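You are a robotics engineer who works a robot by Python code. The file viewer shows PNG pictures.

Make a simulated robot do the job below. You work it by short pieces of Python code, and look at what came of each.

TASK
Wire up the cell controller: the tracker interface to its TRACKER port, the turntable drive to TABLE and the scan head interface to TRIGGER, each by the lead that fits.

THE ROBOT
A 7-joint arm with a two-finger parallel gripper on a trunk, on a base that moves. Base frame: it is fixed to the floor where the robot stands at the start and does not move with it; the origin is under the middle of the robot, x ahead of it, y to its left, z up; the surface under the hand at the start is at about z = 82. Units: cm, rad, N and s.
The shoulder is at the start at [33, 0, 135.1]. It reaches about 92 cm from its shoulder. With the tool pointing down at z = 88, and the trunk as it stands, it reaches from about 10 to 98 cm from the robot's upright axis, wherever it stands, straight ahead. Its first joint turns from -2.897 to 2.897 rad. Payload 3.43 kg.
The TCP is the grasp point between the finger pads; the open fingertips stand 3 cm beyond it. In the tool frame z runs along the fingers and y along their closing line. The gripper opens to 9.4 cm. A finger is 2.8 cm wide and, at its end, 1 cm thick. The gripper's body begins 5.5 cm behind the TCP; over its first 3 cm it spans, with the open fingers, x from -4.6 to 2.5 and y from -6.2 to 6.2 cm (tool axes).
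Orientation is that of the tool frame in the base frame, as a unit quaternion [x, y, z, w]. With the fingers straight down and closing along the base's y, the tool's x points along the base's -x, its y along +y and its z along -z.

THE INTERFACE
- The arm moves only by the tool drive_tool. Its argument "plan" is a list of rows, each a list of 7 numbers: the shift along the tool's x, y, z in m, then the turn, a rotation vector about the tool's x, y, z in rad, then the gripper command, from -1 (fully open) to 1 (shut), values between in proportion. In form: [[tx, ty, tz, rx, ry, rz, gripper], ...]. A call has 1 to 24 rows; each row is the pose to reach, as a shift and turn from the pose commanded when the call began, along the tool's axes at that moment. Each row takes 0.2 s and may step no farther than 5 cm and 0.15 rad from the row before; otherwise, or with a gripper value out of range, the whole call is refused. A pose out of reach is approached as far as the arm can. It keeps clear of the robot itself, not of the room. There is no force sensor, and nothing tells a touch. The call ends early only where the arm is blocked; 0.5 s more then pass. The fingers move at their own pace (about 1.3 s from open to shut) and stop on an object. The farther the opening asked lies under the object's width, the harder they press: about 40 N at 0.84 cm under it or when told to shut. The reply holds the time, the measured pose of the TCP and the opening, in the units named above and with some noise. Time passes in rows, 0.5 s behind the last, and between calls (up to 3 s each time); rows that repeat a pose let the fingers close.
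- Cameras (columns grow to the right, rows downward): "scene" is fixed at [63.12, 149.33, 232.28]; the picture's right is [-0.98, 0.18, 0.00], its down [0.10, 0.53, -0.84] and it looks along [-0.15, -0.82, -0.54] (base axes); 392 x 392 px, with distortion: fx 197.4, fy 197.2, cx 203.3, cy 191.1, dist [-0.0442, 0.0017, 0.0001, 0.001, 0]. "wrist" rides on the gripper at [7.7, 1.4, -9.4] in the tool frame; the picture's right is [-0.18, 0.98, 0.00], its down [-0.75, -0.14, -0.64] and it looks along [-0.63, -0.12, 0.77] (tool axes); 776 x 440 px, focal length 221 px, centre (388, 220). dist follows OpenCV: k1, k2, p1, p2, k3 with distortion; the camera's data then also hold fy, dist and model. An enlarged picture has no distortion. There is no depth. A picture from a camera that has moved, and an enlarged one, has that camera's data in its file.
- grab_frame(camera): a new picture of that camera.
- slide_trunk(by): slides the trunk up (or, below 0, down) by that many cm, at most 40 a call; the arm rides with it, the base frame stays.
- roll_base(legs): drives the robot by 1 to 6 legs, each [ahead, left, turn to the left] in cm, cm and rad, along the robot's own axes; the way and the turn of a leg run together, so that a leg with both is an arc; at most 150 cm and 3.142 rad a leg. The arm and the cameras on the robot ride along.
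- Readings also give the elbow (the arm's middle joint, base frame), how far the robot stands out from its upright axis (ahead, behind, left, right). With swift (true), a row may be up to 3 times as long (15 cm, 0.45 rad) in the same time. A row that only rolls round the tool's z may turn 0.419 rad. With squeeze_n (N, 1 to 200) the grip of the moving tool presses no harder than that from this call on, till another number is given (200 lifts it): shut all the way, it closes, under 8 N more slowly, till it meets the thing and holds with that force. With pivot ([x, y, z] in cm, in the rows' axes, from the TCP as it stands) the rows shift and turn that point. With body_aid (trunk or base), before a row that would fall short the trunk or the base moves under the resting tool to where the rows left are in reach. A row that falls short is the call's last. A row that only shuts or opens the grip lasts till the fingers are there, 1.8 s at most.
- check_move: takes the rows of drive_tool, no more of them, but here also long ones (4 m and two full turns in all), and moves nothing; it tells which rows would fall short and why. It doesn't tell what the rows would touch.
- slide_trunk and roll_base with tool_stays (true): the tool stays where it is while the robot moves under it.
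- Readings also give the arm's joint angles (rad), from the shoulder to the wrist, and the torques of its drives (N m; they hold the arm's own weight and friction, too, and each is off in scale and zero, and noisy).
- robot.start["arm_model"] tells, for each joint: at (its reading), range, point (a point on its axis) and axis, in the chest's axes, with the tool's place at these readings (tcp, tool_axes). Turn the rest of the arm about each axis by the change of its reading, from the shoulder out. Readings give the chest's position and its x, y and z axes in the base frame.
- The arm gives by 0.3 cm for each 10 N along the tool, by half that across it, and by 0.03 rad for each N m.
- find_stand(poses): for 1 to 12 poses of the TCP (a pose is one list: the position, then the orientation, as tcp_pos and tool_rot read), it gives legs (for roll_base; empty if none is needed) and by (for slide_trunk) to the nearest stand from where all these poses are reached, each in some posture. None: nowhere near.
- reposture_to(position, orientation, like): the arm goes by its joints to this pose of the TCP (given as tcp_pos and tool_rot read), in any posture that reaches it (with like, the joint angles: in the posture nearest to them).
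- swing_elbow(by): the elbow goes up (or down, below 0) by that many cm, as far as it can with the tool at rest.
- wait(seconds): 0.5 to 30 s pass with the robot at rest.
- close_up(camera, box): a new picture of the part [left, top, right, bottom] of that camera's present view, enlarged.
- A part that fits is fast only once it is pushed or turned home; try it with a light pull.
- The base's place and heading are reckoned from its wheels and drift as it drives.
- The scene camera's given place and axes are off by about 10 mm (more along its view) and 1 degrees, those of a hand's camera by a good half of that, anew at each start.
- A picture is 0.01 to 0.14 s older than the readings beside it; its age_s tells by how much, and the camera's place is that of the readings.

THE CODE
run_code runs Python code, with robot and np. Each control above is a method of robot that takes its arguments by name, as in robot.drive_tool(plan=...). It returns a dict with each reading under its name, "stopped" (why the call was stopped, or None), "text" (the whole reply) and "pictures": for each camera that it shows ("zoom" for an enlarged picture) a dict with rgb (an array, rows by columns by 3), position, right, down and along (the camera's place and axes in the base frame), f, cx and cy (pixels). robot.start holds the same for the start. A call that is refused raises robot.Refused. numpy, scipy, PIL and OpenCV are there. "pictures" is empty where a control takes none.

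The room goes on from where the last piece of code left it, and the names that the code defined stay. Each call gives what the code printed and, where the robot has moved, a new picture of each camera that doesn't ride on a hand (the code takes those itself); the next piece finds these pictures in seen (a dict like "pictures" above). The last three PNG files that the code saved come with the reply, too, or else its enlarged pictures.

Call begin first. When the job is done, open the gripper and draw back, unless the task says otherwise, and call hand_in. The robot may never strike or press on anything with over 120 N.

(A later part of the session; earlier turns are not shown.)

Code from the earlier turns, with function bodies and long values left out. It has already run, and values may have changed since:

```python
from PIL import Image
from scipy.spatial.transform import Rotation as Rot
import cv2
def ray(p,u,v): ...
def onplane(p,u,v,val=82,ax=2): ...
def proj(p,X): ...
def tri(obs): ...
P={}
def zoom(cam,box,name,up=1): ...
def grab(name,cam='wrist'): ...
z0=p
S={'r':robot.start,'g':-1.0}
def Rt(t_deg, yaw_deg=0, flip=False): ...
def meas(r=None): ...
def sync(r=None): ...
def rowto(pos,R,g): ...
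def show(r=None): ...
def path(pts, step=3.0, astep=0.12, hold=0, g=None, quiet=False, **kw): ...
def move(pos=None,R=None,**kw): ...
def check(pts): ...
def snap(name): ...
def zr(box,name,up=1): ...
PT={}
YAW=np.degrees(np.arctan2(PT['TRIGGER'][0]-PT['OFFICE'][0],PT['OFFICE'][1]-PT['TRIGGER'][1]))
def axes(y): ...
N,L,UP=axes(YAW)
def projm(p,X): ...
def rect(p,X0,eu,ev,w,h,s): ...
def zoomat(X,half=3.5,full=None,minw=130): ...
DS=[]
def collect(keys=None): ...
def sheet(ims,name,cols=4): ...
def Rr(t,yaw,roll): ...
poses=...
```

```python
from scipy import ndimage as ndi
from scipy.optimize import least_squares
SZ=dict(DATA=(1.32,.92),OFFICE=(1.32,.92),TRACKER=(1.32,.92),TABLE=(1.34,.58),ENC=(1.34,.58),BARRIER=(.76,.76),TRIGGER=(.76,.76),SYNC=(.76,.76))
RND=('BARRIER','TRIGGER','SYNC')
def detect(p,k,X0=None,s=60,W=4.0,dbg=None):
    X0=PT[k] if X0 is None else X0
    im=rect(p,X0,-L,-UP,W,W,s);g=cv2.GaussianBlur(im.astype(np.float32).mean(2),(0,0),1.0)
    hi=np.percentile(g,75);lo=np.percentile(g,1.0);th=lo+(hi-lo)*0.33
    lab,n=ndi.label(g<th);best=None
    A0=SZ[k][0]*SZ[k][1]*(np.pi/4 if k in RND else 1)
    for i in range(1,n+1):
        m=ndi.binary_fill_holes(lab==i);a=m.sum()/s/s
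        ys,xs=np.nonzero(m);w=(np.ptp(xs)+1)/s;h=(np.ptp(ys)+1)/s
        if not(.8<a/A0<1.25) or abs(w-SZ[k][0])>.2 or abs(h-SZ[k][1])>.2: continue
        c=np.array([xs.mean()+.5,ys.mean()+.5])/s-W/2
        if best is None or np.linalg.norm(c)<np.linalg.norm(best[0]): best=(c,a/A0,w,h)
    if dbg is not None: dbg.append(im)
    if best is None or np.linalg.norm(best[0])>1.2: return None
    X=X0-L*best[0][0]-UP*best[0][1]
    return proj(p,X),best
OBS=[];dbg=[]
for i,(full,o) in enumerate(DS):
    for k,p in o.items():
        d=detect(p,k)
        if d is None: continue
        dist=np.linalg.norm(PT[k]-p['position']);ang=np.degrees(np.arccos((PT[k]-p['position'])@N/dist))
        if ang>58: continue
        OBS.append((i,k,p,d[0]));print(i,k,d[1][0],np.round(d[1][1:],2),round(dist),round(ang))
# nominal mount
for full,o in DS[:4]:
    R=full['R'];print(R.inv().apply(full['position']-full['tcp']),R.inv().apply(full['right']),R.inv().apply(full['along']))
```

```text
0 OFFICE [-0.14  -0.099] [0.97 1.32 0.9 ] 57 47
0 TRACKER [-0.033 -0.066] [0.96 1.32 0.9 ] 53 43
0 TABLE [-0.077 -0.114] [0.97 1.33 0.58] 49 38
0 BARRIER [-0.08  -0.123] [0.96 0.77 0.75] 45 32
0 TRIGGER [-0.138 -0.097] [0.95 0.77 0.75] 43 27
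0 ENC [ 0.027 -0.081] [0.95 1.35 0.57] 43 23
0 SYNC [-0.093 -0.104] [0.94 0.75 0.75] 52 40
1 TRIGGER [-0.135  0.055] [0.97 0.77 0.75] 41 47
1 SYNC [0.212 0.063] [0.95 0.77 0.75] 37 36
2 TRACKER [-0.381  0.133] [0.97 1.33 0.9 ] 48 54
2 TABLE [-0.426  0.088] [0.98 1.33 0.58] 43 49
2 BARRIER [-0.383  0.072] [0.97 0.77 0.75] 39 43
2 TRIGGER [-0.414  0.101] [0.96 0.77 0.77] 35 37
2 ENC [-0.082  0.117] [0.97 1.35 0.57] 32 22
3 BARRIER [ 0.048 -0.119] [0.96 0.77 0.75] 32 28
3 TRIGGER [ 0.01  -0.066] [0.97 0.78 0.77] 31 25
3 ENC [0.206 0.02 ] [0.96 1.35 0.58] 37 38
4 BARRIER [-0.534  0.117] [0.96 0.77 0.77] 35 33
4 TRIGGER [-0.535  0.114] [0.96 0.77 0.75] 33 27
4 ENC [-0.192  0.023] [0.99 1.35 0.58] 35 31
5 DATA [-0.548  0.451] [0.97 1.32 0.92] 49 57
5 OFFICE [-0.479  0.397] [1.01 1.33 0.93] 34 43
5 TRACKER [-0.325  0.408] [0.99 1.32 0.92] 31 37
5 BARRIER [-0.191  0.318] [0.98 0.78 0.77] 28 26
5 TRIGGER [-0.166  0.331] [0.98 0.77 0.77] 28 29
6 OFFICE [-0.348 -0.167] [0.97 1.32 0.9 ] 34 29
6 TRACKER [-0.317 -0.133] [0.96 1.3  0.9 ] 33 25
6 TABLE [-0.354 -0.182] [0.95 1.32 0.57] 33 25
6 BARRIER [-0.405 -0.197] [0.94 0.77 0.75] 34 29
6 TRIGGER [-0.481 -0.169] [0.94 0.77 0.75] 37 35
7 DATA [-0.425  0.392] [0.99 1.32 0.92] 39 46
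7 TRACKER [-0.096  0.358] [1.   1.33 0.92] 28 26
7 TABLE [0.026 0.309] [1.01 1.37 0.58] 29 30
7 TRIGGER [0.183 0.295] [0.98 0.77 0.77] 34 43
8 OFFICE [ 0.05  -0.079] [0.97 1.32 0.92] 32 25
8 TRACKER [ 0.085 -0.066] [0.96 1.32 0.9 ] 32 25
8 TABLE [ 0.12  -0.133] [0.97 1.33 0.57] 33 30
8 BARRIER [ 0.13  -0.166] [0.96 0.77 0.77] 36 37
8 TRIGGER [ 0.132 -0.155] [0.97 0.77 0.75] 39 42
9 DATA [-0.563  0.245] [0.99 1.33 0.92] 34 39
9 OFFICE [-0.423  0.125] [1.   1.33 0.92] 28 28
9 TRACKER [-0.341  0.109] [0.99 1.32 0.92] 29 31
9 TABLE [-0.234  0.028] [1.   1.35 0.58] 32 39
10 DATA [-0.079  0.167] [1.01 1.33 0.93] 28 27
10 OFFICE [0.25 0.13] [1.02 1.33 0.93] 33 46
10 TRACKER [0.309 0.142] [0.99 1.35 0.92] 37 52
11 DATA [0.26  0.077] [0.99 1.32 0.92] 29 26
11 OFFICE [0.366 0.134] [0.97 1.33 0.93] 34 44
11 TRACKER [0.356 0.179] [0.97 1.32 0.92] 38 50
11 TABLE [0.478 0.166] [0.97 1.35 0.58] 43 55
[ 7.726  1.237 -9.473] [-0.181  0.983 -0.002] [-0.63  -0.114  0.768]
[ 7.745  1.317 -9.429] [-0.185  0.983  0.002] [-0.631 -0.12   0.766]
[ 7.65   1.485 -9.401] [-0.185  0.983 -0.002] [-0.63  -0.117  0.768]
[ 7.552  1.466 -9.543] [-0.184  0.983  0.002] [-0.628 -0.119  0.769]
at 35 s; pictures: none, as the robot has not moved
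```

```python
KEYS=list(PT)
def camR(p): return np.stack([p['right'],p['down'],p['along']],1)
def ortho(M):
    u,s,vt=np.linalg.svd(M);return u@vt
M0=ortho(np.mean([d[0]['R'].inv().as_matrix()@camR(d[0]) for d in DS],0));T0=np.mean([d[0]['R'].inv().apply(d[0]['position']-d[0]['tcp']) for d in DS],0)
print(M0,T0)
def corr(p,c,mode='cam'):
    if mode=='cam': C=ortho(camR(p));o=np.array(p['position'])
    else: C=p['R'].as_matrix()@M0;o=p['tcp']+p['R'].apply(T0)
    o=o+C@c[:3];C=C@Rot.from_rotvec(c[3:6]).as_matrix()
    q=dict(p);q.update(position=o,right=C[:,0],down=C[:,1],along=C[:,2],f=p['f']*(1+c[6]));return q
def ba(OBS,mode,usef=True):
    def res(x):
        c=x[:7].copy()
        if not usef: c[6]=0
        X=x[7:].reshape(-1,3);out=[]
        for i,k,p,uv in OBS:
            q=corr(p,c,mode);Xk=X[KEYS.index(k)];d=(Xk-q['position'])@q['along']
            out+=list((proj(q,Xk)-uv)*d/q['f'])
        return np.r_[out,x[:3]*.02,x[6]]
    x0=np.r_[np.zeros(7),np.array([PT[k] for k in KEYS]).ravel()]
    s=least_squares(res,x0,loss='soft_l1',f_scale=0.1);return s
for mode in('cam','tcp'):
  for usef in (False,True):
    s=ba(OBS,mode,usef);r=s.fun[:-4].reshape(-1,2)
    print(mode,usef,'rms',r.std(0),'c',s.x[:3],s.x[3:7]*1000)
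    if not usef:
        for i in range(len(DS)): print('   ',i,np.mean([r[j] for j,o in enumerate(OBS) if o[0]==i],0),np.std([r[j] for j,o in enumerate(OBS) if o[0]==i],0))
        print(s.x[7:].reshape(-1,3))
```

```text
[[-0.183 -0.754 -0.63 ]
 [ 0.983 -0.141 -0.118]
 [-0.    -0.641  0.767]] [ 7.766  1.366 -9.43 ]
cam False rms [0.056 0.066] c [ 0.002  0.739 -0.857] [-11.995   3.235   0.741  -0.   ]
    0 [-0.01  -0.002] [0.03  0.021]
    1 [0.164 0.011] [0.116 0.051]
    2 [-0.019 -0.052] [0.023 0.04 ]
    3 [-0.035 -0.013] [0.033 0.004]
    4 [-0.047 -0.072] [0.033 0.031]
    5 [0.022 0.114] [0.022 0.008]
    6 [ 0.013 -0.002] [0.018 0.017]
    7 [0.045 0.057] [0.043 0.005]
    8 [0.026 0.02 ] [0.013 0.014]
    9 [-0.048 -0.033] [0.011 0.03 ]
    10 [ 0.02  -0.155] [0.017 0.007]
    11 [-0.026  0.028] [0.032 0.009]
[[107.174  44.168  86.439]
 [107.762  25.017  86.484]
 [108.582  19.071  86.496]
 [109.564  12.153  86.492]
 [110.471   5.217  86.539]
 [111.35   -0.732  86.511]
 [115.214 -20.358  86.516]
 [119.945 -43.413  86.278]]
cam True rms [0.053 0.065] c [ 0.002  0.783 -0.965] [-10.298   3.21    0.793   5.559]
tcp False rms [0.081 0.053] c [ 0.214  0.999 -0.799] [-5.768  1.914  1.993  0.   ]
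    0 [-0.028 -0.011] [0.015 0.018]
    1 [-0.002 -0.014] [0.005 0.005]
    2 [0.03 0.02] [0.02  0.025]
    3 [0.017 0.052] [0.01  0.004]
    4 [-0.058 -0.036] [0.042 0.011]
    5 [ 0.081 -0.007] [0.012 0.009]
    6 [0.019 0.004] [0.035 0.03 ]
    7 [-0.239  0.039] [0.031 0.009]
    8 [ 0.024 -0.033] [0.019 0.01 ]
    9 [0.035 0.002] [0.035 0.008]
    10 [0.023 0.141] [0.001 0.017]
    11 [-0.06  -0.092] [0.032 0.047]
[[107.295  44.345  86.587]
 [107.913  25.221  86.599]
 [108.72   19.272  86.587]
 [109.672  12.323  86.597]
 [110.559   5.357  86.604]
 [111.409  -0.567  86.583]
 [115.324 -20.258  86.478]
 [119.299 -42.88   86.485]]
tcp True rms [0.081 0.053] c [ 0.207  0.961 -0.714] [-7.098  2.025  2.03  -4.279]
at 35 s; pictures: none, as the robot has not moved
```

```python
cm=[([88,-20,100],Rt(50))]+poses
OB2=[]
for i,k,p,uv in OBS:
    q=dict(p);q['tcp']=np.array(cm[i][0],float);q['R']=cm[i][1];OB2.append((i,k,q,uv))
s=ba(OB2,'tcp',False);r=s.fun[:-4].reshape(-1,2);print('cmd rms',r.std(0),s.x[:3],s.x[3:6]*1000);print(s.x[7:].reshape(-1,3))
for i in range(len(DS)): print('   ',i,np.mean([r[j] for j,o in enumerate(OBS) if o[0]==i],0))
for uv in [(354,301),(262,10)]:
    X=onplane(z0,*uv);print(X,X@N,X@L)
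move([75,25,105],Rt(25,8),hold=1)
zoom('scene',[140,200,280,340],'s1',2)
```

```text
cmd rms [0.1   0.115] [ 0.31   0.59  -0.893] [-17.745   1.296  -2.3  ]
[[107.288  44.428  86.394]
 [107.969  25.22   86.416]
 [108.722  19.296  86.489]
 [109.657  12.351  86.513]
 [110.405   5.299  86.536]
 [111.293  -0.61   86.54 ]
 [115.281 -20.226  86.621]
 [119.284 -42.856  86.781]]
    0 [-0.029 -0.059]
    1 [0.079 0.018]
    2 [-0.029 -0.162]
    3 [-0.003  0.106]
    4 [-0.043 -0.026]
    5 [0.122 0.156]
    6 [0.078 0.037]
    7 [-0.112  0.028]
    8 [0.106 0.132]
    9 [-0.086 -0.101]
    10 [-0.016 -0.186]
    11 [0.003 0.011]
[56.998 53.824 82.   ] 63.73583616260966 45.646216811836034
[ 76.791 -72.373  82.   ] 66.32936996458899 -82.06765151198226
t 36.7 tcp [ 75.12  25.1  105.03] err [0.12 0.1  0.03] rerr [ 0.    -0.008  0.002] w 9.41 q [-1.339  0.494  0.731  1.972 -0.539 -1.866  0.175] elb [39.83, 18.93, 103.69] stopped None
at 37 s; pictures: scene, s1.png
```

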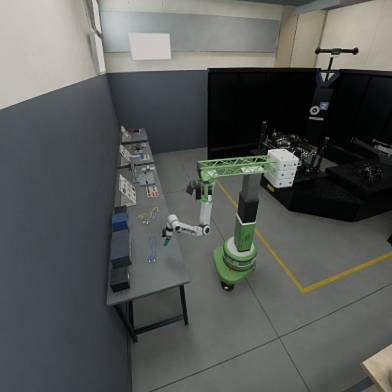

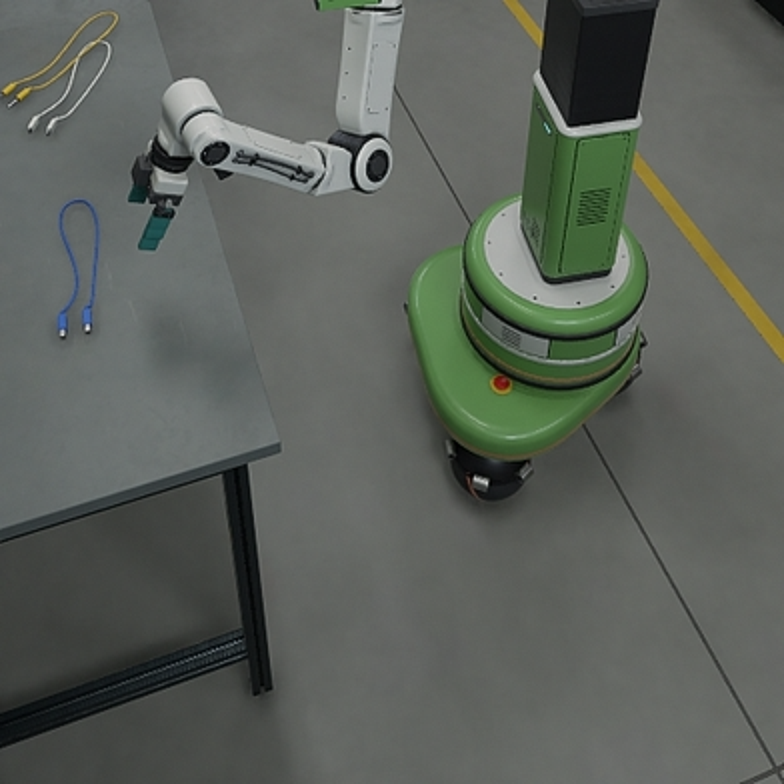

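```python
r=robot.roll_base(legs=[[16,16,0.135]]);print(r['text']);sync(r)
```

```text
t: 38.8
tcp_pos: [85.6, 51.79, 105.07]
tool_rot: [-0.135, 0.966, 0.03, 0.216]
width: 9.41
joint angles: [-1.337, 0.494, 0.731, 1.972, -0.541, -1.869, 0.175]
joint torques: [0.55, 9.48, -5.2, 7.62, -0.71, 0.7, 0.14]
elbow: [51.82, 41.23, 103.86]
trunk travel left (down, up): [-54.5, 6.5]
robot x, y, heading: [14.57, 16.76, 0.139]
stands out: [78.3, 45.0, 34.8, 30.2]
chest position: [47.46, 21.18, 134.89]
chest axes: [[0.9902, 0.1399, -0.0003], [-0.1399, 0.9902, -0.0002], [0.0003, 0.0002, 1.0]]
at 39 s; pictures: scene
```

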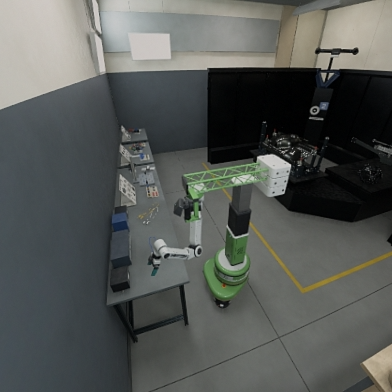

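```python
def corr(p,c,mode='avg'):
    C1=ortho(camR(p));o1=np.array(p['position'])
    C2=p['R'].as_matrix()@M0;o2=p['tcp']+p['R'].apply(T0)
    w={'cam':1,'tcp':0,'avg':.5}[mode]
    C=ortho(w*C1+(1-w)*C2);o=w*o1+(1-w)*o2
    o=o+C@c[:3];C=C@Rot.from_rotvec(c[3:6]).as_matrix()
    q=dict(p);q.update(position=o,right=C[:,0],down=C[:,1],along=C[:,2],f=p['f']*(1+c[6]));return q
s=ba(OBS,'avg',False);r=s.fun[:-4].reshape(-1,2);print('avg rms',r.std(0),s.x[:3],s.x[3:6]*1000);print(s.x[7:].reshape(-1,3))
CAL=s.x[:7].copy();CAL[6]=0
PT0={k:s.x[7:].reshape(-1,3)[i] for i,k in enumerate(KEYS)}
PTraw=dict(PT)
DS1=DS;DS=[]
poses2=[([97,44,91],Rt(28,8)),([100,40,92],Rr(35,8,0)),([97,34,96],Rr(45,20,25)),([97,28,93],Rt(30,-25)),([99,18,90],Rt(28,8)),([97,15,97],Rr(55,8,-25)),([99,10,92],Rt(30,30))]
for pos,R in poses2:
    r=move(pos,R,hold=1)
    if r['stopped']: break
    o=collect(['DATA','OFFICE','TRACKER','TABLE','BARRIER','TRIGGER']);print(list(o))
sheet([cv2.resize(d[0]['rgb'],(582,330)) for d in DS],'sh',2)
```

```text
avg rms [0.046 0.031] [ 0.078  0.859 -0.818] [-8.723  3.073  1.616]
[[107.212  44.237  86.525]
 [107.829  25.112  86.53 ]
 [108.648  19.173  86.531]
 [109.621  12.242  86.532]
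 [110.518   5.282  86.556]
 [111.41   -0.652  86.516]
 [115.274 -20.315  86.478]
 [119.672 -43.17   86.343]]
t 41.4 tcp [97.41 44.07 91.06] err [0.41 0.07 0.06] rerr [-0.002 -0.004  0.002] w 9.41 q [-1.101  0.415  0.84   1.599 -0.421 -1.389  0.201] elb [55.69, 36.63, 102.2] stopped None
['DATA', 'TABLE', 'BARRIER', 'TRIGGER']
t 42.8 tcp [100.09  39.96  92.  ] err [ 0.09 -0.04  0.  ] rerr [ 0.002 -0.004  0.001] w 9.41 q [-1.045  0.367  0.846  1.655 -0.368 -1.281  0.136] elb [56.04, 34.73, 101.33] stopped None
['DATA', 'OFFICE', 'TRACKER', 'TABLE', 'BARRIER', 'TRIGGER']
t 44.4 tcp [97.01 33.98 96.11] err [ 0.01 -0.02  0.11] rerr [ 0.002 -0.004  0.003] w 9.41 q [-1.175  0.108  0.986  2.012 -0.049 -1.281  0.372] elb [51.95, 26.23, 98.2] stopped None
['DATA', 'OFFICE', 'TRACKER', 'TRIGGER']
t 46.5 tcp [97.04 28.03 93.21] err [0.04 0.03 0.21] rerr [ 0.002 -0.003 -0.001] w 9.41 q [-1.044  0.354  0.981  1.747 -0.581 -1.477  0.517] elb [55.77, 33.72, 100.86] stopped None
['DATA', 'OFFICE', 'TRACKER', 'TABLE']
t 48.7 tcp [99.14 17.96 90.24] err [ 0.14 -0.04  0.24] rerr [-0.    -0.006  0.005] w 9.41 q [-0.656  0.318  0.935  1.77  -0.105 -1.484 -0.339] elb [59.19, 28.74, 100.54] stopped None
['DATA', 'OFFICE', 'TRACKER', 'TABLE']
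t 51.5 tcp [97.12 14.95 97.15] err [ 0.12 -0.05  0.15] rerr [ 0.001  0.002 -0.002] w 9.41 q [-0.759 -0.098  0.906  2.101  0.18  -1.086 -0.539] elb [48.5, 18.39, 97.91] stopped None
['DATA', 'OFFICE', 'TRACKER', 'TABLE', 'BARRIER', 'TRIGGER']
t 53.5 tcp [99.12  9.94 92.03] err [ 0.12 -0.06  0.03] rerr [ 0.002 -0.002  0.003] w 9.41 q [-0.318  0.466  0.941  1.712  0.068 -1.705 -0.99 ] elb [65.37, 26.93, 102.97] stopped None
['DATA', 'OFFICE', 'TRACKER', 'TABLE', 'BARRIER', 'TRIGGER']
at 54 s; pictures: scene, sh.png
```

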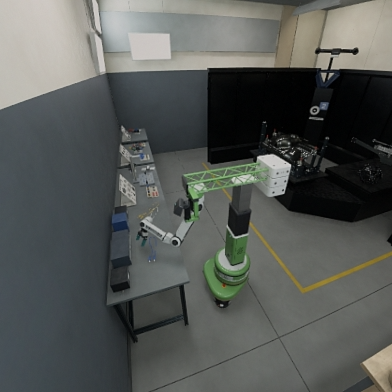

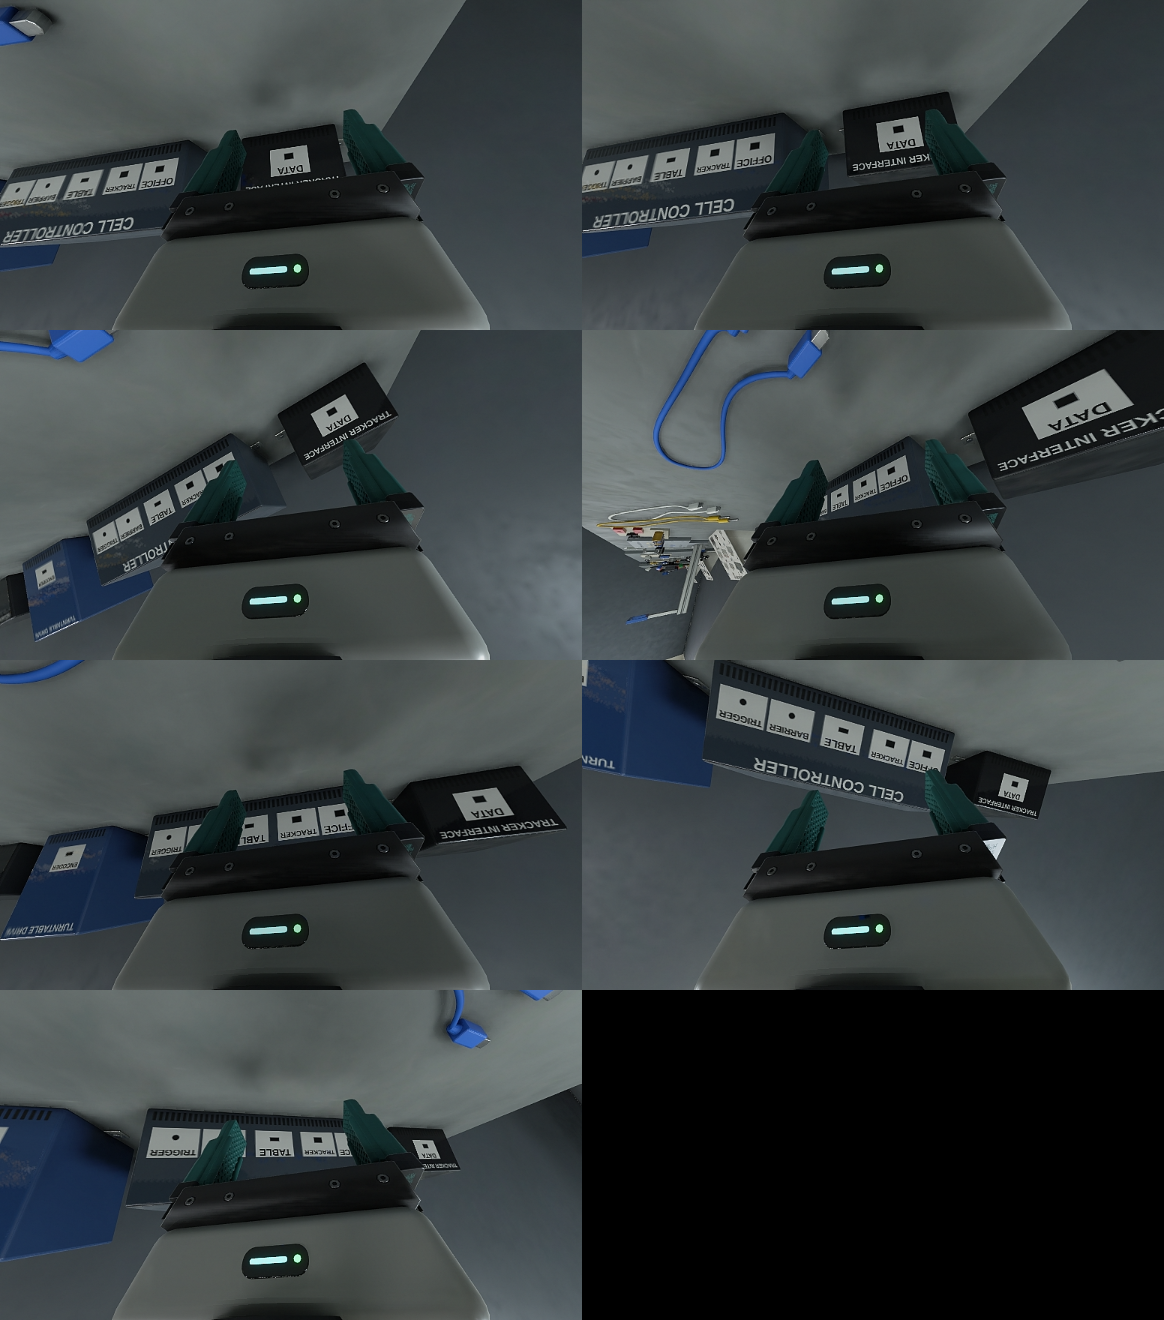

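```python
PT=dict(PT0)
def cal(p): return corr(p,CAL,'avg')
def label(p,k,Xc,s=50,ax=None):
    # p calibrated; Xc = port centre on the face; returns pixel coords of the 4 label corners
    N_,L_=ax or (N,L)
    W=8.0;im=rect(p,Xc,-L_,-UP,W,W,s).astype(np.float32).mean(2)
    ex=dict(l=-2.8,r=2.8,t=-2.8,b=1.4);lines={}
    for e,v in ex.items():
        pts=[]
        rng=np.linspace(-2.5,1.1,19) if e in'lr' else np.linspace(-2.5,2.5,26)
        sg=1 if e in 'lt' else -1
        for a in rng:
            ia=int((a+W/2)*s);i0=int((v+W/2-.25)*s);i1=int((v+W/2+.25)*s)
            prof=(im[ia-3:ia+4,i0:i1].mean(0) if e in'lr' else im[i0:i1,ia-3:ia+4].mean(1))
            d=np.diff(ndi.gaussian_filter1d(prof,1.0))*sg;j=d.argmax()
            if d[j]<7 or j<2 or j>len(d)-3 or prof.min()<1: continue
            w=np.clip(d[j-2:j+3],0,None);pts.append(((ia+.5)/s-W/2,(i0+1+(w*np.arange(j-2,j+3)).sum()/w.sum())/s-W/2))
        if len(pts)<.6*len(rng): return None
        pts=np.array(pts)
        for it in range(3):
            c=np.polyfit(pts[:,0],pts[:,1],1);r=np.abs(np.polyval(c,pts[:,0])-pts[:,1]);pts=pts[r<max(.02,np.percentile(r,85))]
        if r.std()>.02: return None
        lines[e]=c
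    out=[]
    for a,b in(('l','t'),('r','t'),('r','b'),('l','b')):
        (m1,c1),(m2,c2)=lines[a],lines[b]  # x=m1*y+c1 ; y=m2*x+c2
        x=(m1*c2+c1)/(1-m1*m2);y=m2*x+c2;out.append(proj(p,Xc-L_*x-UP*y))
    return np.array(out)
def observe(ds,st):
    out=[]
    for i,(full,o) in enumerate(ds):
        for k,p in o.items():
            q=cal(p);d=detect(q,k)
            if d is None: continue
            dist=np.linalg.norm(PT[k]-q['position']);ang=np.degrees(np.arccos((PT[k]-q['position'])@N/dist))
            if ang>58: continue
            Xc=PT[k]-L*d[1][0][0]-UP*d[1][0][1]
            out.append(dict(st=st,v=(st,i),k=k,p=p,uv=d[0],lab=label(q,k,Xc),off=d[1][0]))
    return out
O=observe(DS1,0)+observe(DS,1)
for o in O:
    if o['st']==1: print(o['v'],o['k'],o['off'],o['lab'] is not None)
print(len(O),sum(o['lab'] is not None for o in O))
```

```text
(1, 0) DATA [ 0.242 -0.158] True
(1, 1) DATA [ 0.317 -0.15 ] True
(1, 1) OFFICE [ 0.15 -0.1 ] True
(1, 1) TRACKER [ 0.146 -0.083] True
(1, 2) DATA [ 0.447 -0.141] True
(1, 2) TRACKER [ 0.232 -0.067] True
(1, 3) DATA [ 0.35  -0.208] True
(1, 3) OFFICE [ 0.114 -0.155] True
(1, 3) TRACKER [ 0.075 -0.133] True
(1, 3) TABLE [ 0.065 -0.098] True
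(1, 4) DATA [ 0.475 -0.142] True
(1, 4) OFFICE [ 0.272 -0.108] False
(1, 4) TRACKER [ 0.237 -0.1  ] True
(1, 4) TABLE [ 0.221 -0.082] False
(1, 5) DATA [ 0.558 -0.142] False
(1, 5) OFFICE [ 0.311 -0.094] False
(1, 5) TRACKER [ 0.264 -0.08 ] True
(1, 5) TABLE [ 0.227 -0.049] True
(1, 5) BARRIER [ 0.153 -0.032] True
(1, 5) TRIGGER [ 0.169 -0.024] False
(1, 6) DATA [ 0.495 -0.124] False
(1, 6) TRACKER [ 0.261 -0.046] True
(1, 6) TABLE [ 0.237 -0.016] True
(1, 6) TRIGGER [0.225 0.014] True
74 59
at 54 s; pictures: none, as the robot has not moved
```

```python
BOX=dict(DATA=0,OFFICE=1,TRACKER=1,TABLE=1,BARRIER=1,TRIGGER=1,ENC=2,SYNC=3)
def labpts(X,yaw,dim):
    n,l,u=axes(yaw);w,t,b=dim
    return np.array([X+l*w+u*t,X-l*w+u*t,X-l*w-u*b,X+l*w-u*b])
def fullba(O,nst):
    views=sorted({o['v'] for o in O});vi={v:i for i,v in enumerate(views)}
    pre=[corr(o['p'],np.zeros(7)) for o in O];preC=[camR(q) for q in pre]
    def unpack(x):
        c=x[:7];X=x[7:31].reshape(-1,3);yw=x[31:35];dim=x[35:38];st=np.r_[np.zeros(6),x[38:38+6*(nst-1)]].reshape(-1,6);dv=x[38+6*(nst-1):].reshape(-1,6)
        return c,X,yw,dim,st,dv
    def res(x):
        c,X,yw,dim,st,dv=unpack(x);out=[];Rc=Rot.from_rotvec(c[3:6]).as_matrix();Rv=Rot.from_rotvec(dv[:,3:]).as_matrix();Rs=Rot.from_rotvec(st[:,3:]).as_matrix()
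        for o,q,C in zip(O,pre,preC):
            j=vi[o['v']];oo=q['position']+C@c[:3]+dv[j,:3];CC=Rv[j]@C@Rc;f=q['f']*(1+c[6])
            Xk=X[KEYS.index(o['k'])];pts=Xk[None];uv=o['uv'][None]
            if o['lab'] is not None: pts=np.r_[pts,labpts(Xk,yw[BOX[o['k']]],dim)];uv=np.r_[uv,o['lab']]
            pts=(pts-[110,10,86])@Rs[o['st']].T+[110,10,86]+st[o['st'],:3]
            d=(pts-oo)@CC;e=(d[:,:2]/d[:,2:]*f+[q['cx'],q['cy']]-uv)/0.6
            out.append(e.ravel())
        out+=[dv[:,:3].ravel()/.05,dv[:,3:].ravel()/.0012,c[:3]/1.0,st[:,2]/.1,st[:,3:5].ravel()/.001]
        return np.concatenate(out)
    x0=np.r_[CAL,np.array([PT0[k] for k in KEYS]).ravel(),[YAW]*4,2.8,2.8,1.4,np.zeros(6*(nst-1)+6*len(views))]
    s=least_squares(res,x0,loss='soft_l1',x_scale='jac',max_nfev=30)
    sd=np.sqrt(np.diag(np.linalg.inv(s.jac.T@s.jac)))
    return unpack(s.x),unpack(sd),s
U,SD,s=fullba(O,2)
print('cal',U[0][:3],U[0][3:]*1e3,'sd',SD[0][:3],SD[0][3:]*1e3);print(np.c_[U[1],SD[1]]);print('yaw',U[2],SD[2],'dim',U[3]);print(U[4]);print('view',U[5].std(0)*[1,1,1,1e3,1e3,1e3],np.median(np.abs(s.fun)))
```

```text
cal [ 0.044  0.891 -0.857] [-8.569  2.888  1.011  1.51 ] sd [0.043 0.071 0.063] [0.618 0.735 0.464 1.094]
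[[107.217  44.177  86.547   0.056   0.05    0.079]
 [107.858  25.07   86.539   0.049   0.046   0.078]
 [108.688  19.118  86.539   0.049   0.046   0.078]
 [109.648  12.178  86.539   0.048   0.046   0.078]
 [110.604   5.245  86.542   0.048   0.046   0.078]
 [111.421  -0.69   86.544   0.049   0.047   0.078]
 [115.156 -20.366  86.542   0.061   0.052   0.08 ]
 [119.387 -43.042  86.521   0.178   0.104   0.101]]
yaw [7.964 7.888 7.897 7.797] [0.092 0.053 0.176 0.39 ] dim [2.808 2.815 1.4  ]
[[ 0.     0.     0.     0.     0.     0.   ]
 [ 0.132 -0.237  0.016  0.    -0.    -0.005]]
view [0.028 0.041 0.027 0.379 0.367 0.534] 0.22120307521125446
at 54 s; pictures: none, as the robot has not moved
```

```python
CAL=U[0].copy();DIM=U[3].copy();PT0={k:U[1][i].copy() for i,k in enumerate(KEYS)};YAW0=7.89
def setstand(st):
    global PT,YAW,N,L,UP
    R=Rot.from_rotvec(st[3:]);PT={k:R.apply(v-[110,10,86])+[110,10,86]+st[:3] for k,v in PT0.items()}
    YAW=YAW0+np.degrees(st[5]);N,L,UP=axes(YAW)
setstand(U[4][1]);print(PT,YAW)
def zoomat(X,half=3.5,full=None,minw=130):
    if full is None: full=snap('_f')
    if 'R' not in full: full['tcp'],full['R']=meas()
    fc=cal(full)
    uv=proj(fc,X);d=(np.array(X)-fc['position'])@fc['along']
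    if d<1 or not(8<uv[0]<768 and 8<uv[1]<432): return None
    h=max(minw*440/776,2*half*full['f']/d);w=h*776/440
    w=min(w,776);h=min(h,440)
    l=np.clip(uv[0]-w/2,0,776-w);t=np.clip(uv[1]-h/2,0,440-h)
    p=robot.close_up(camera='wrist',box=[int(l),int(t),int(l+w),int(t+h)])['pictures']['zoom']
    p['tcp'],p['R']=meas();p['q']=np.array(S['r']['joint angles']);return p
def look(X,name,half=3.5,settle=True):
    if settle: S['r']=robot.wait(seconds=0.5)
    p=zoomat(np.array(X,float),half)
    if p is None: print('not in view',name);return
    P[name]=cal(p);Image.fromarray(p['rgb']).save(name+'.png');return P[name]
B=np.array([88,27,82.7])
move([93,27,94],Rt(5,8),hold=1);look(B,'b1',3.5)
move([88,26,93],Rt(20,90),hold=1);look(B,'b2',3.5);snap('b2f');
```

```text
{'DATA': array([107.516,  43.953,  86.575]), 'OFFICE': array([108.063,  24.843,  86.56 ]), 'TRACKER': array([108.864,  18.887,  86.558]), 'TABLE': array([109.791,  11.943,  86.557]), 'BARRIER': array([110.713,   5.005,  86.557]), 'TRIGGER': array([111.501,  -0.934,  86.557]), 'ENC': array([115.14 , -20.627,  86.548]), 'SYNC': array([119.261, -43.324,  86.521])} 7.610912401571244
t 55.8 tcp [93.13 26.84 94.03] err [ 0.13 -0.16  0.03] rerr [ 0.    -0.001 -0.003] w 9.41 q [-0.806  0.478  0.92   1.759 -0.398 -1.943 -0.237] elb [61.03, 34.95, 103.46] stopped None
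t 59.7 tcp [88.18 25.93 92.88] err [ 0.18 -0.07 -0.12] rerr [0.002 0.    0.006] w 9.41 q [-0.895  0.771  1.477  1.824 -0.492 -2.016 -2.119] elb [63.77, 41.56, 108.64] stopped None
at 60 s; pictures: scene, _f.png, b2.png, b2f.png
```

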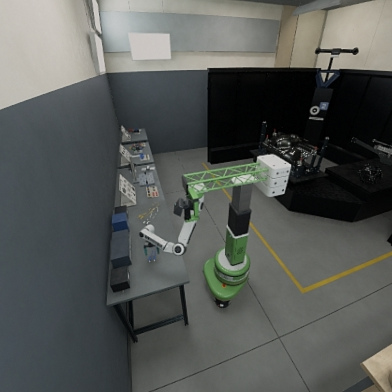

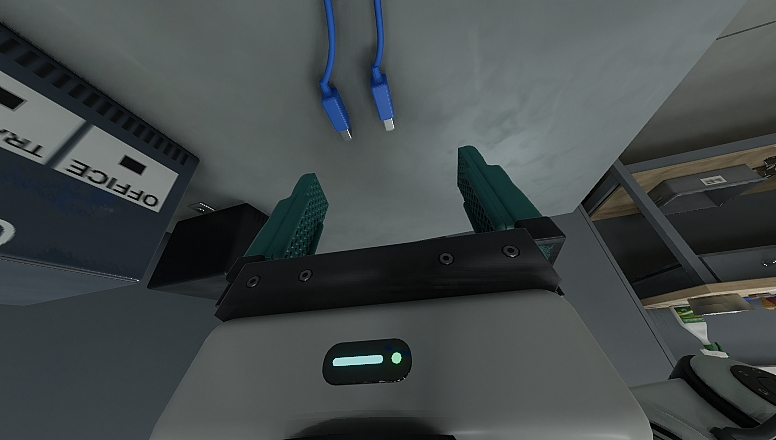

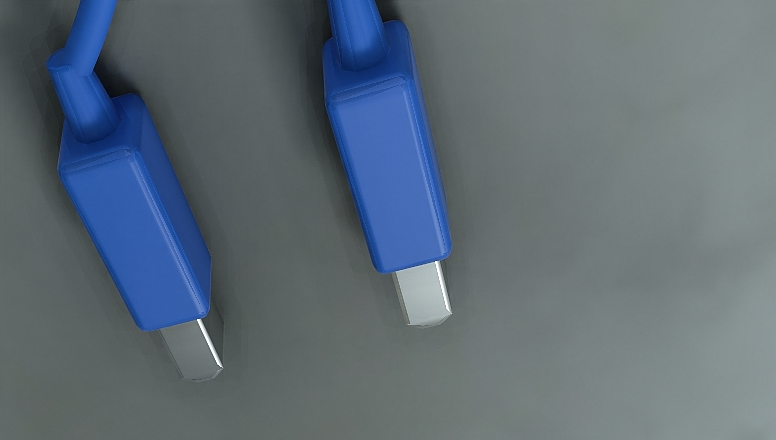

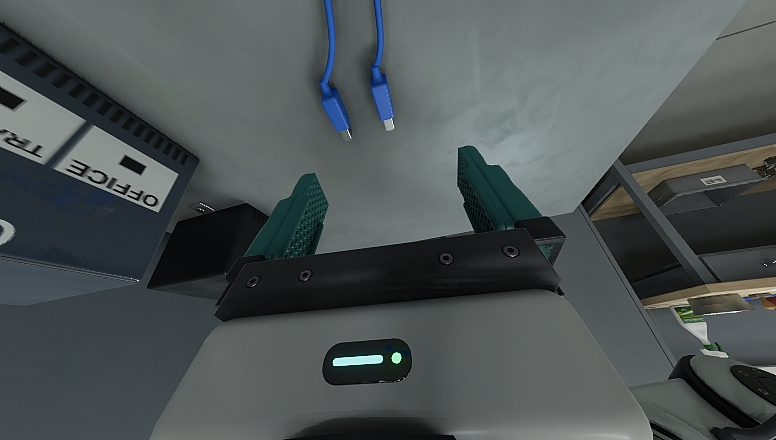

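View /workdir/runs/start0/b1.png

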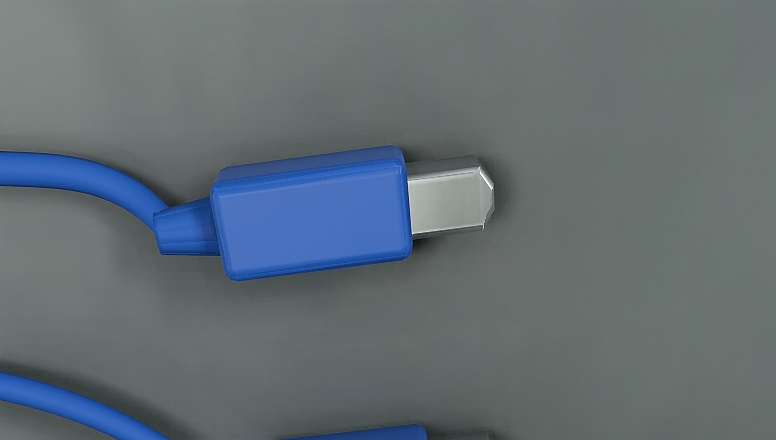

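```python
move([88,26,93],Rt(20,45),hold=1)
move([87,27,92],Rt(35,0),hold=1);look(B,'b3',3.0)
move([93,28,94],Rt(5,-50),hold=1);look(B,'b4',3.5)
move([88,30,93],Rt(25,-80),hold=1);look(B,'b5',3.5)
import os
os.remove('_f.png')
```

```text
t 62.3 tcp [87.97 26.07 92.93] err [-0.03  0.07 -0.07] rerr [ 0.002 -0.002 -0.002] w 9.41 q [-0.988  1.051  1.787  1.96  -0.658 -1.621 -1.656] elb [64.13, 48.55, 115.78] stopped None
t 64.2 tcp [87.15 27.01 91.94] err [ 0.15  0.01 -0.06] rerr [ 0.003 -0.003  0.003] w 9.41 q [-1.147  1.264  2.087  2.126 -0.429 -1.045 -1.223] elb [60.42, 53.44, 122.01] stopped None
t 67.7 tcp [93.16 27.94 93.93] err [ 0.16 -0.06 -0.07] rerr [-0.002  0.002  0.001] w 9.41 q [-0.932  1.232  1.791  1.599 -1.246 -1.29   0.279] elb [67.43, 50.28, 121.77] stopped None
t 69.8 tcp [87.95 30.23 93.3 ] err [-0.05  0.23  0.3 ] rerr [-0.004 -0.003 -0.004] w 9.41 q [-1.239  1.124  1.847  1.632 -1.508 -1.143  1.162] elb [57.36, 53.03, 118.18] stopped None
at 70 s; pictures: scene, b3.png, b4.png, b5.png
```

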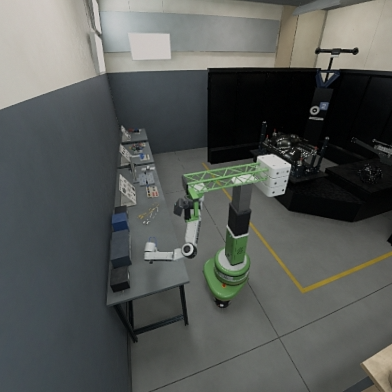

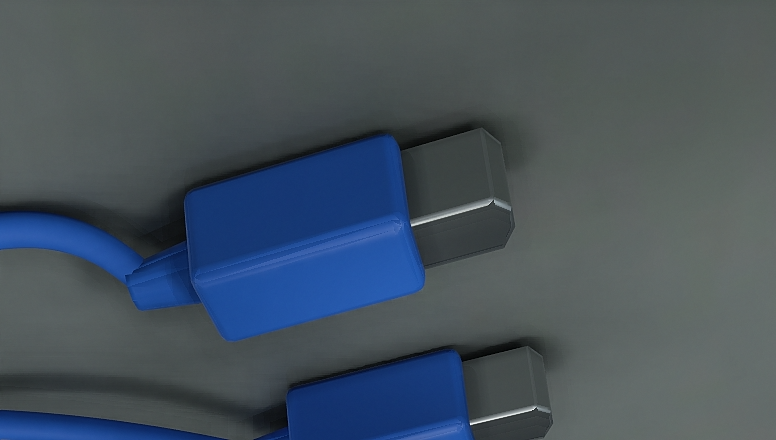

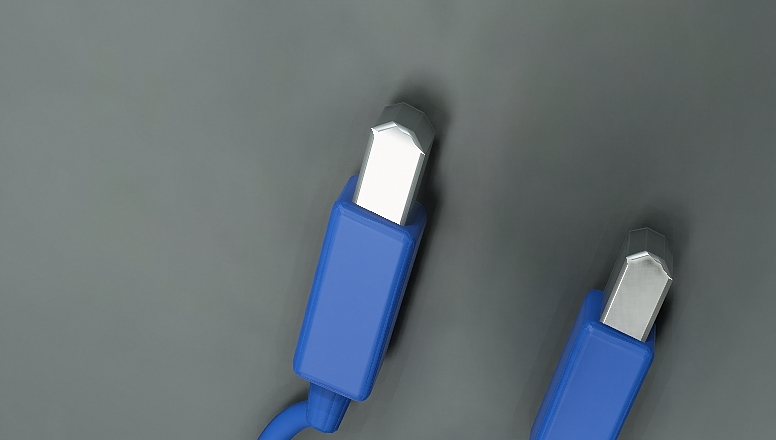

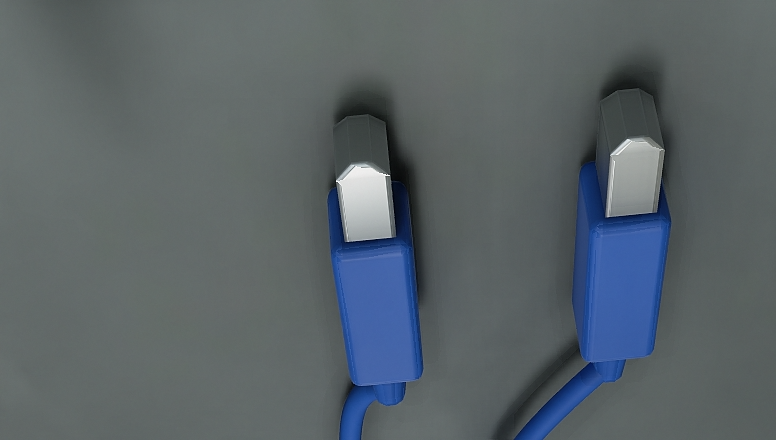

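```python
def T(*o):
    X,e=tri([(P[n],u,v) for n,u,v in o]);print(X,np.round(np.array(e).ravel(),1));return X
a=T(('b2',452,314),('b5',337,180),('b3',494,200),('b1',479,166),('b4',372,128))
b=T(('b2',408,325),('b5',390,175),('b1',486,227),('b4',425,152))
c=T(('b3',484,128),('b5',334,123),('b1',475,155))
print(np.linalg.norm(a-b),np.linalg.norm(a-c))
ex,ey=np.array([1.,0,0]),np.array([0,1.,0])
sheet([rect(P[n],np.array([87.5,25.5,a[2]+.2]),-ey,ex,8,8,60) for n in('b1','b2','b4','b5')],'sh',2)
```

```text
[87.279 28.396 83.405] [ 0.6  2.   4.8  0.8 -4.8 -2.6  0.9  2.1 -3.4 -4.3]
[88.044 28.453 83.376] [ 0.1  1.1  3.5 -1.4 -2.8  2.2 -4.6 -4. ]
[87.255 28.441 82.277] [-1.9 -2.9  2.5  2.6  3.  -0.9]
0.7678107254384893 1.1295089804821705
at 70 s; pictures: sh.png
```

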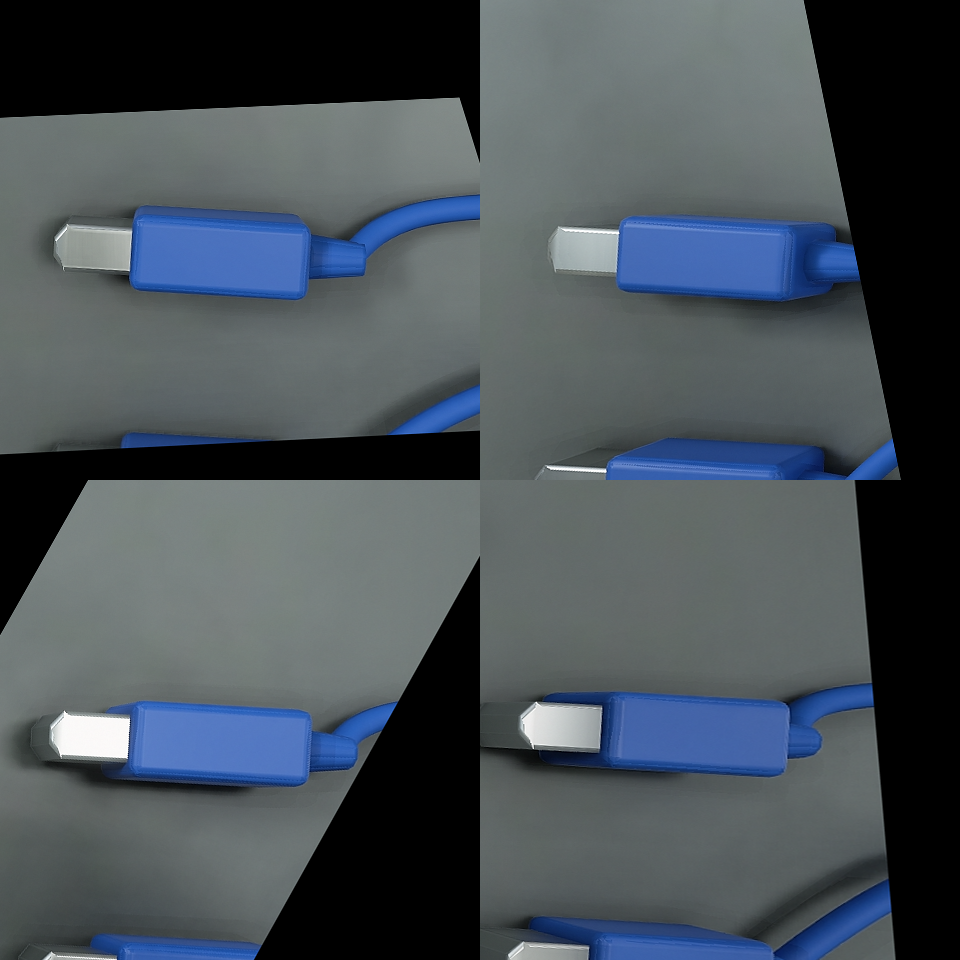

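```python
def toolcam(p):
    # calibrated camera expressed in the tool frame (fixed mount)
    C=M0@Rot.from_rotvec(CAL[3:6]).as_matrix();o=T0+M0@CAL[:3]
    q=dict(p);q.update(position=o,right=C[:,0],down=C[:,1],along=C[:,2]);return q
def draw(p,segs,col=(255,0,0),im=None,up=1):
    if im is None: im=np.ascontiguousarray(p['rgb'].copy()) if up==1 else cv2.resize(p['rgb'],None,fx=up,fy=up,interpolation=cv2.INTER_CUBIC)
    for a,b in segs:
        A=(proj(p,a)*up-.5)*16;B_=(proj(p,b)*up-.5)*16
        cv2.line(im,tuple(int(x) for x in A),tuple(int(x) for x in B_),col,1,cv2.LINE_AA,4)
    return im
def boxsegs(lo,hi,R=None,t=(0,0,0)):
    import itertools
    c=list(itertools.product(*zip(lo,hi)));out=[]
    for i,a in enumerate(c):
        for b in c[i+1:]:
            if sum(x!=y for x,y in zip(a,b))==1:
                a_,b_=np.array(a,float),np.array(b,float)
                if R is not None: a_,b_=R.apply(a_),R.apply(b_)
                out.append((a_+t,b_+t))
    return out
def gw(w): return float(np.clip(1-2*w/9.41,-1,1))
def grip(g,n=3,**kw):
    return path([(None,None)],g=g,hold=n,**kw)
move([88,26,95],Rt(20,8),hold=1)
def wz(box,name):
    p=robot.close_up(camera='wrist',box=[int(b) for b in box])['pictures']['zoom'];p['tcp'],p['R']=meas();P[name]=cal(p);return P[name]
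p=toolcam(wz([200,110,580,325],'f1'));w=S['r']['width']/2
Image.fromarray(draw(p,boxsegs([-1.4,w,-2],[1.4,w+1,3])+boxsegs([-1.4,-w-1,-2],[1.4,-w,3]),up=2)).save('f1.png')
print(p['position'])
for uv in[(215,320),(561,288),(250,262),(525,230)]: print(onplane(toolcam(P['b2f']),*uv,2.5,0))
grip(gw(2.0))
p=toolcam(wz([290,125,490,238],'f2'));w=S['r']['width']/2
Image.fromarray(draw(p,boxsegs([-1.4,w,-2],[1.4,w+1,3])+boxsegs([-1.4,-w-1,-2],[1.4,-w,3]),up=2)).save('f2.png')
zoom('scene',[125,215,190,280],'s1',2)
```

```text
t 73.3 tcp [87.96 26.03 95.  ] err [-0.04  0.03  0.  ] rerr [-0.001 -0.01  -0.002] w 9.41 q [-1.21   0.909  1.707  2.054 -0.663 -1.515 -0.808] elb [57.48, 48.35, 111.44] stopped None
[  7.626   1.385 -10.66 ]
[ 2.5   -4.46  -7.767]
[ 2.5    4.488 -7.82 ]
[ 2.5   -4.448 -5.73 ]
[ 2.5    4.577 -5.884]
t 75.3 tcp [88.01 26.03 95.05] err [0.01 0.03 0.05] rerr [-0.002  0.     0.   ] w 2.06 q [-1.204  0.909  1.703  2.051 -0.667 -1.52  -0.806] elb [57.44, 48.63, 111.69] stopped None
at 75 s; pictures: scene, f1.png, f2.png, s1.png
```

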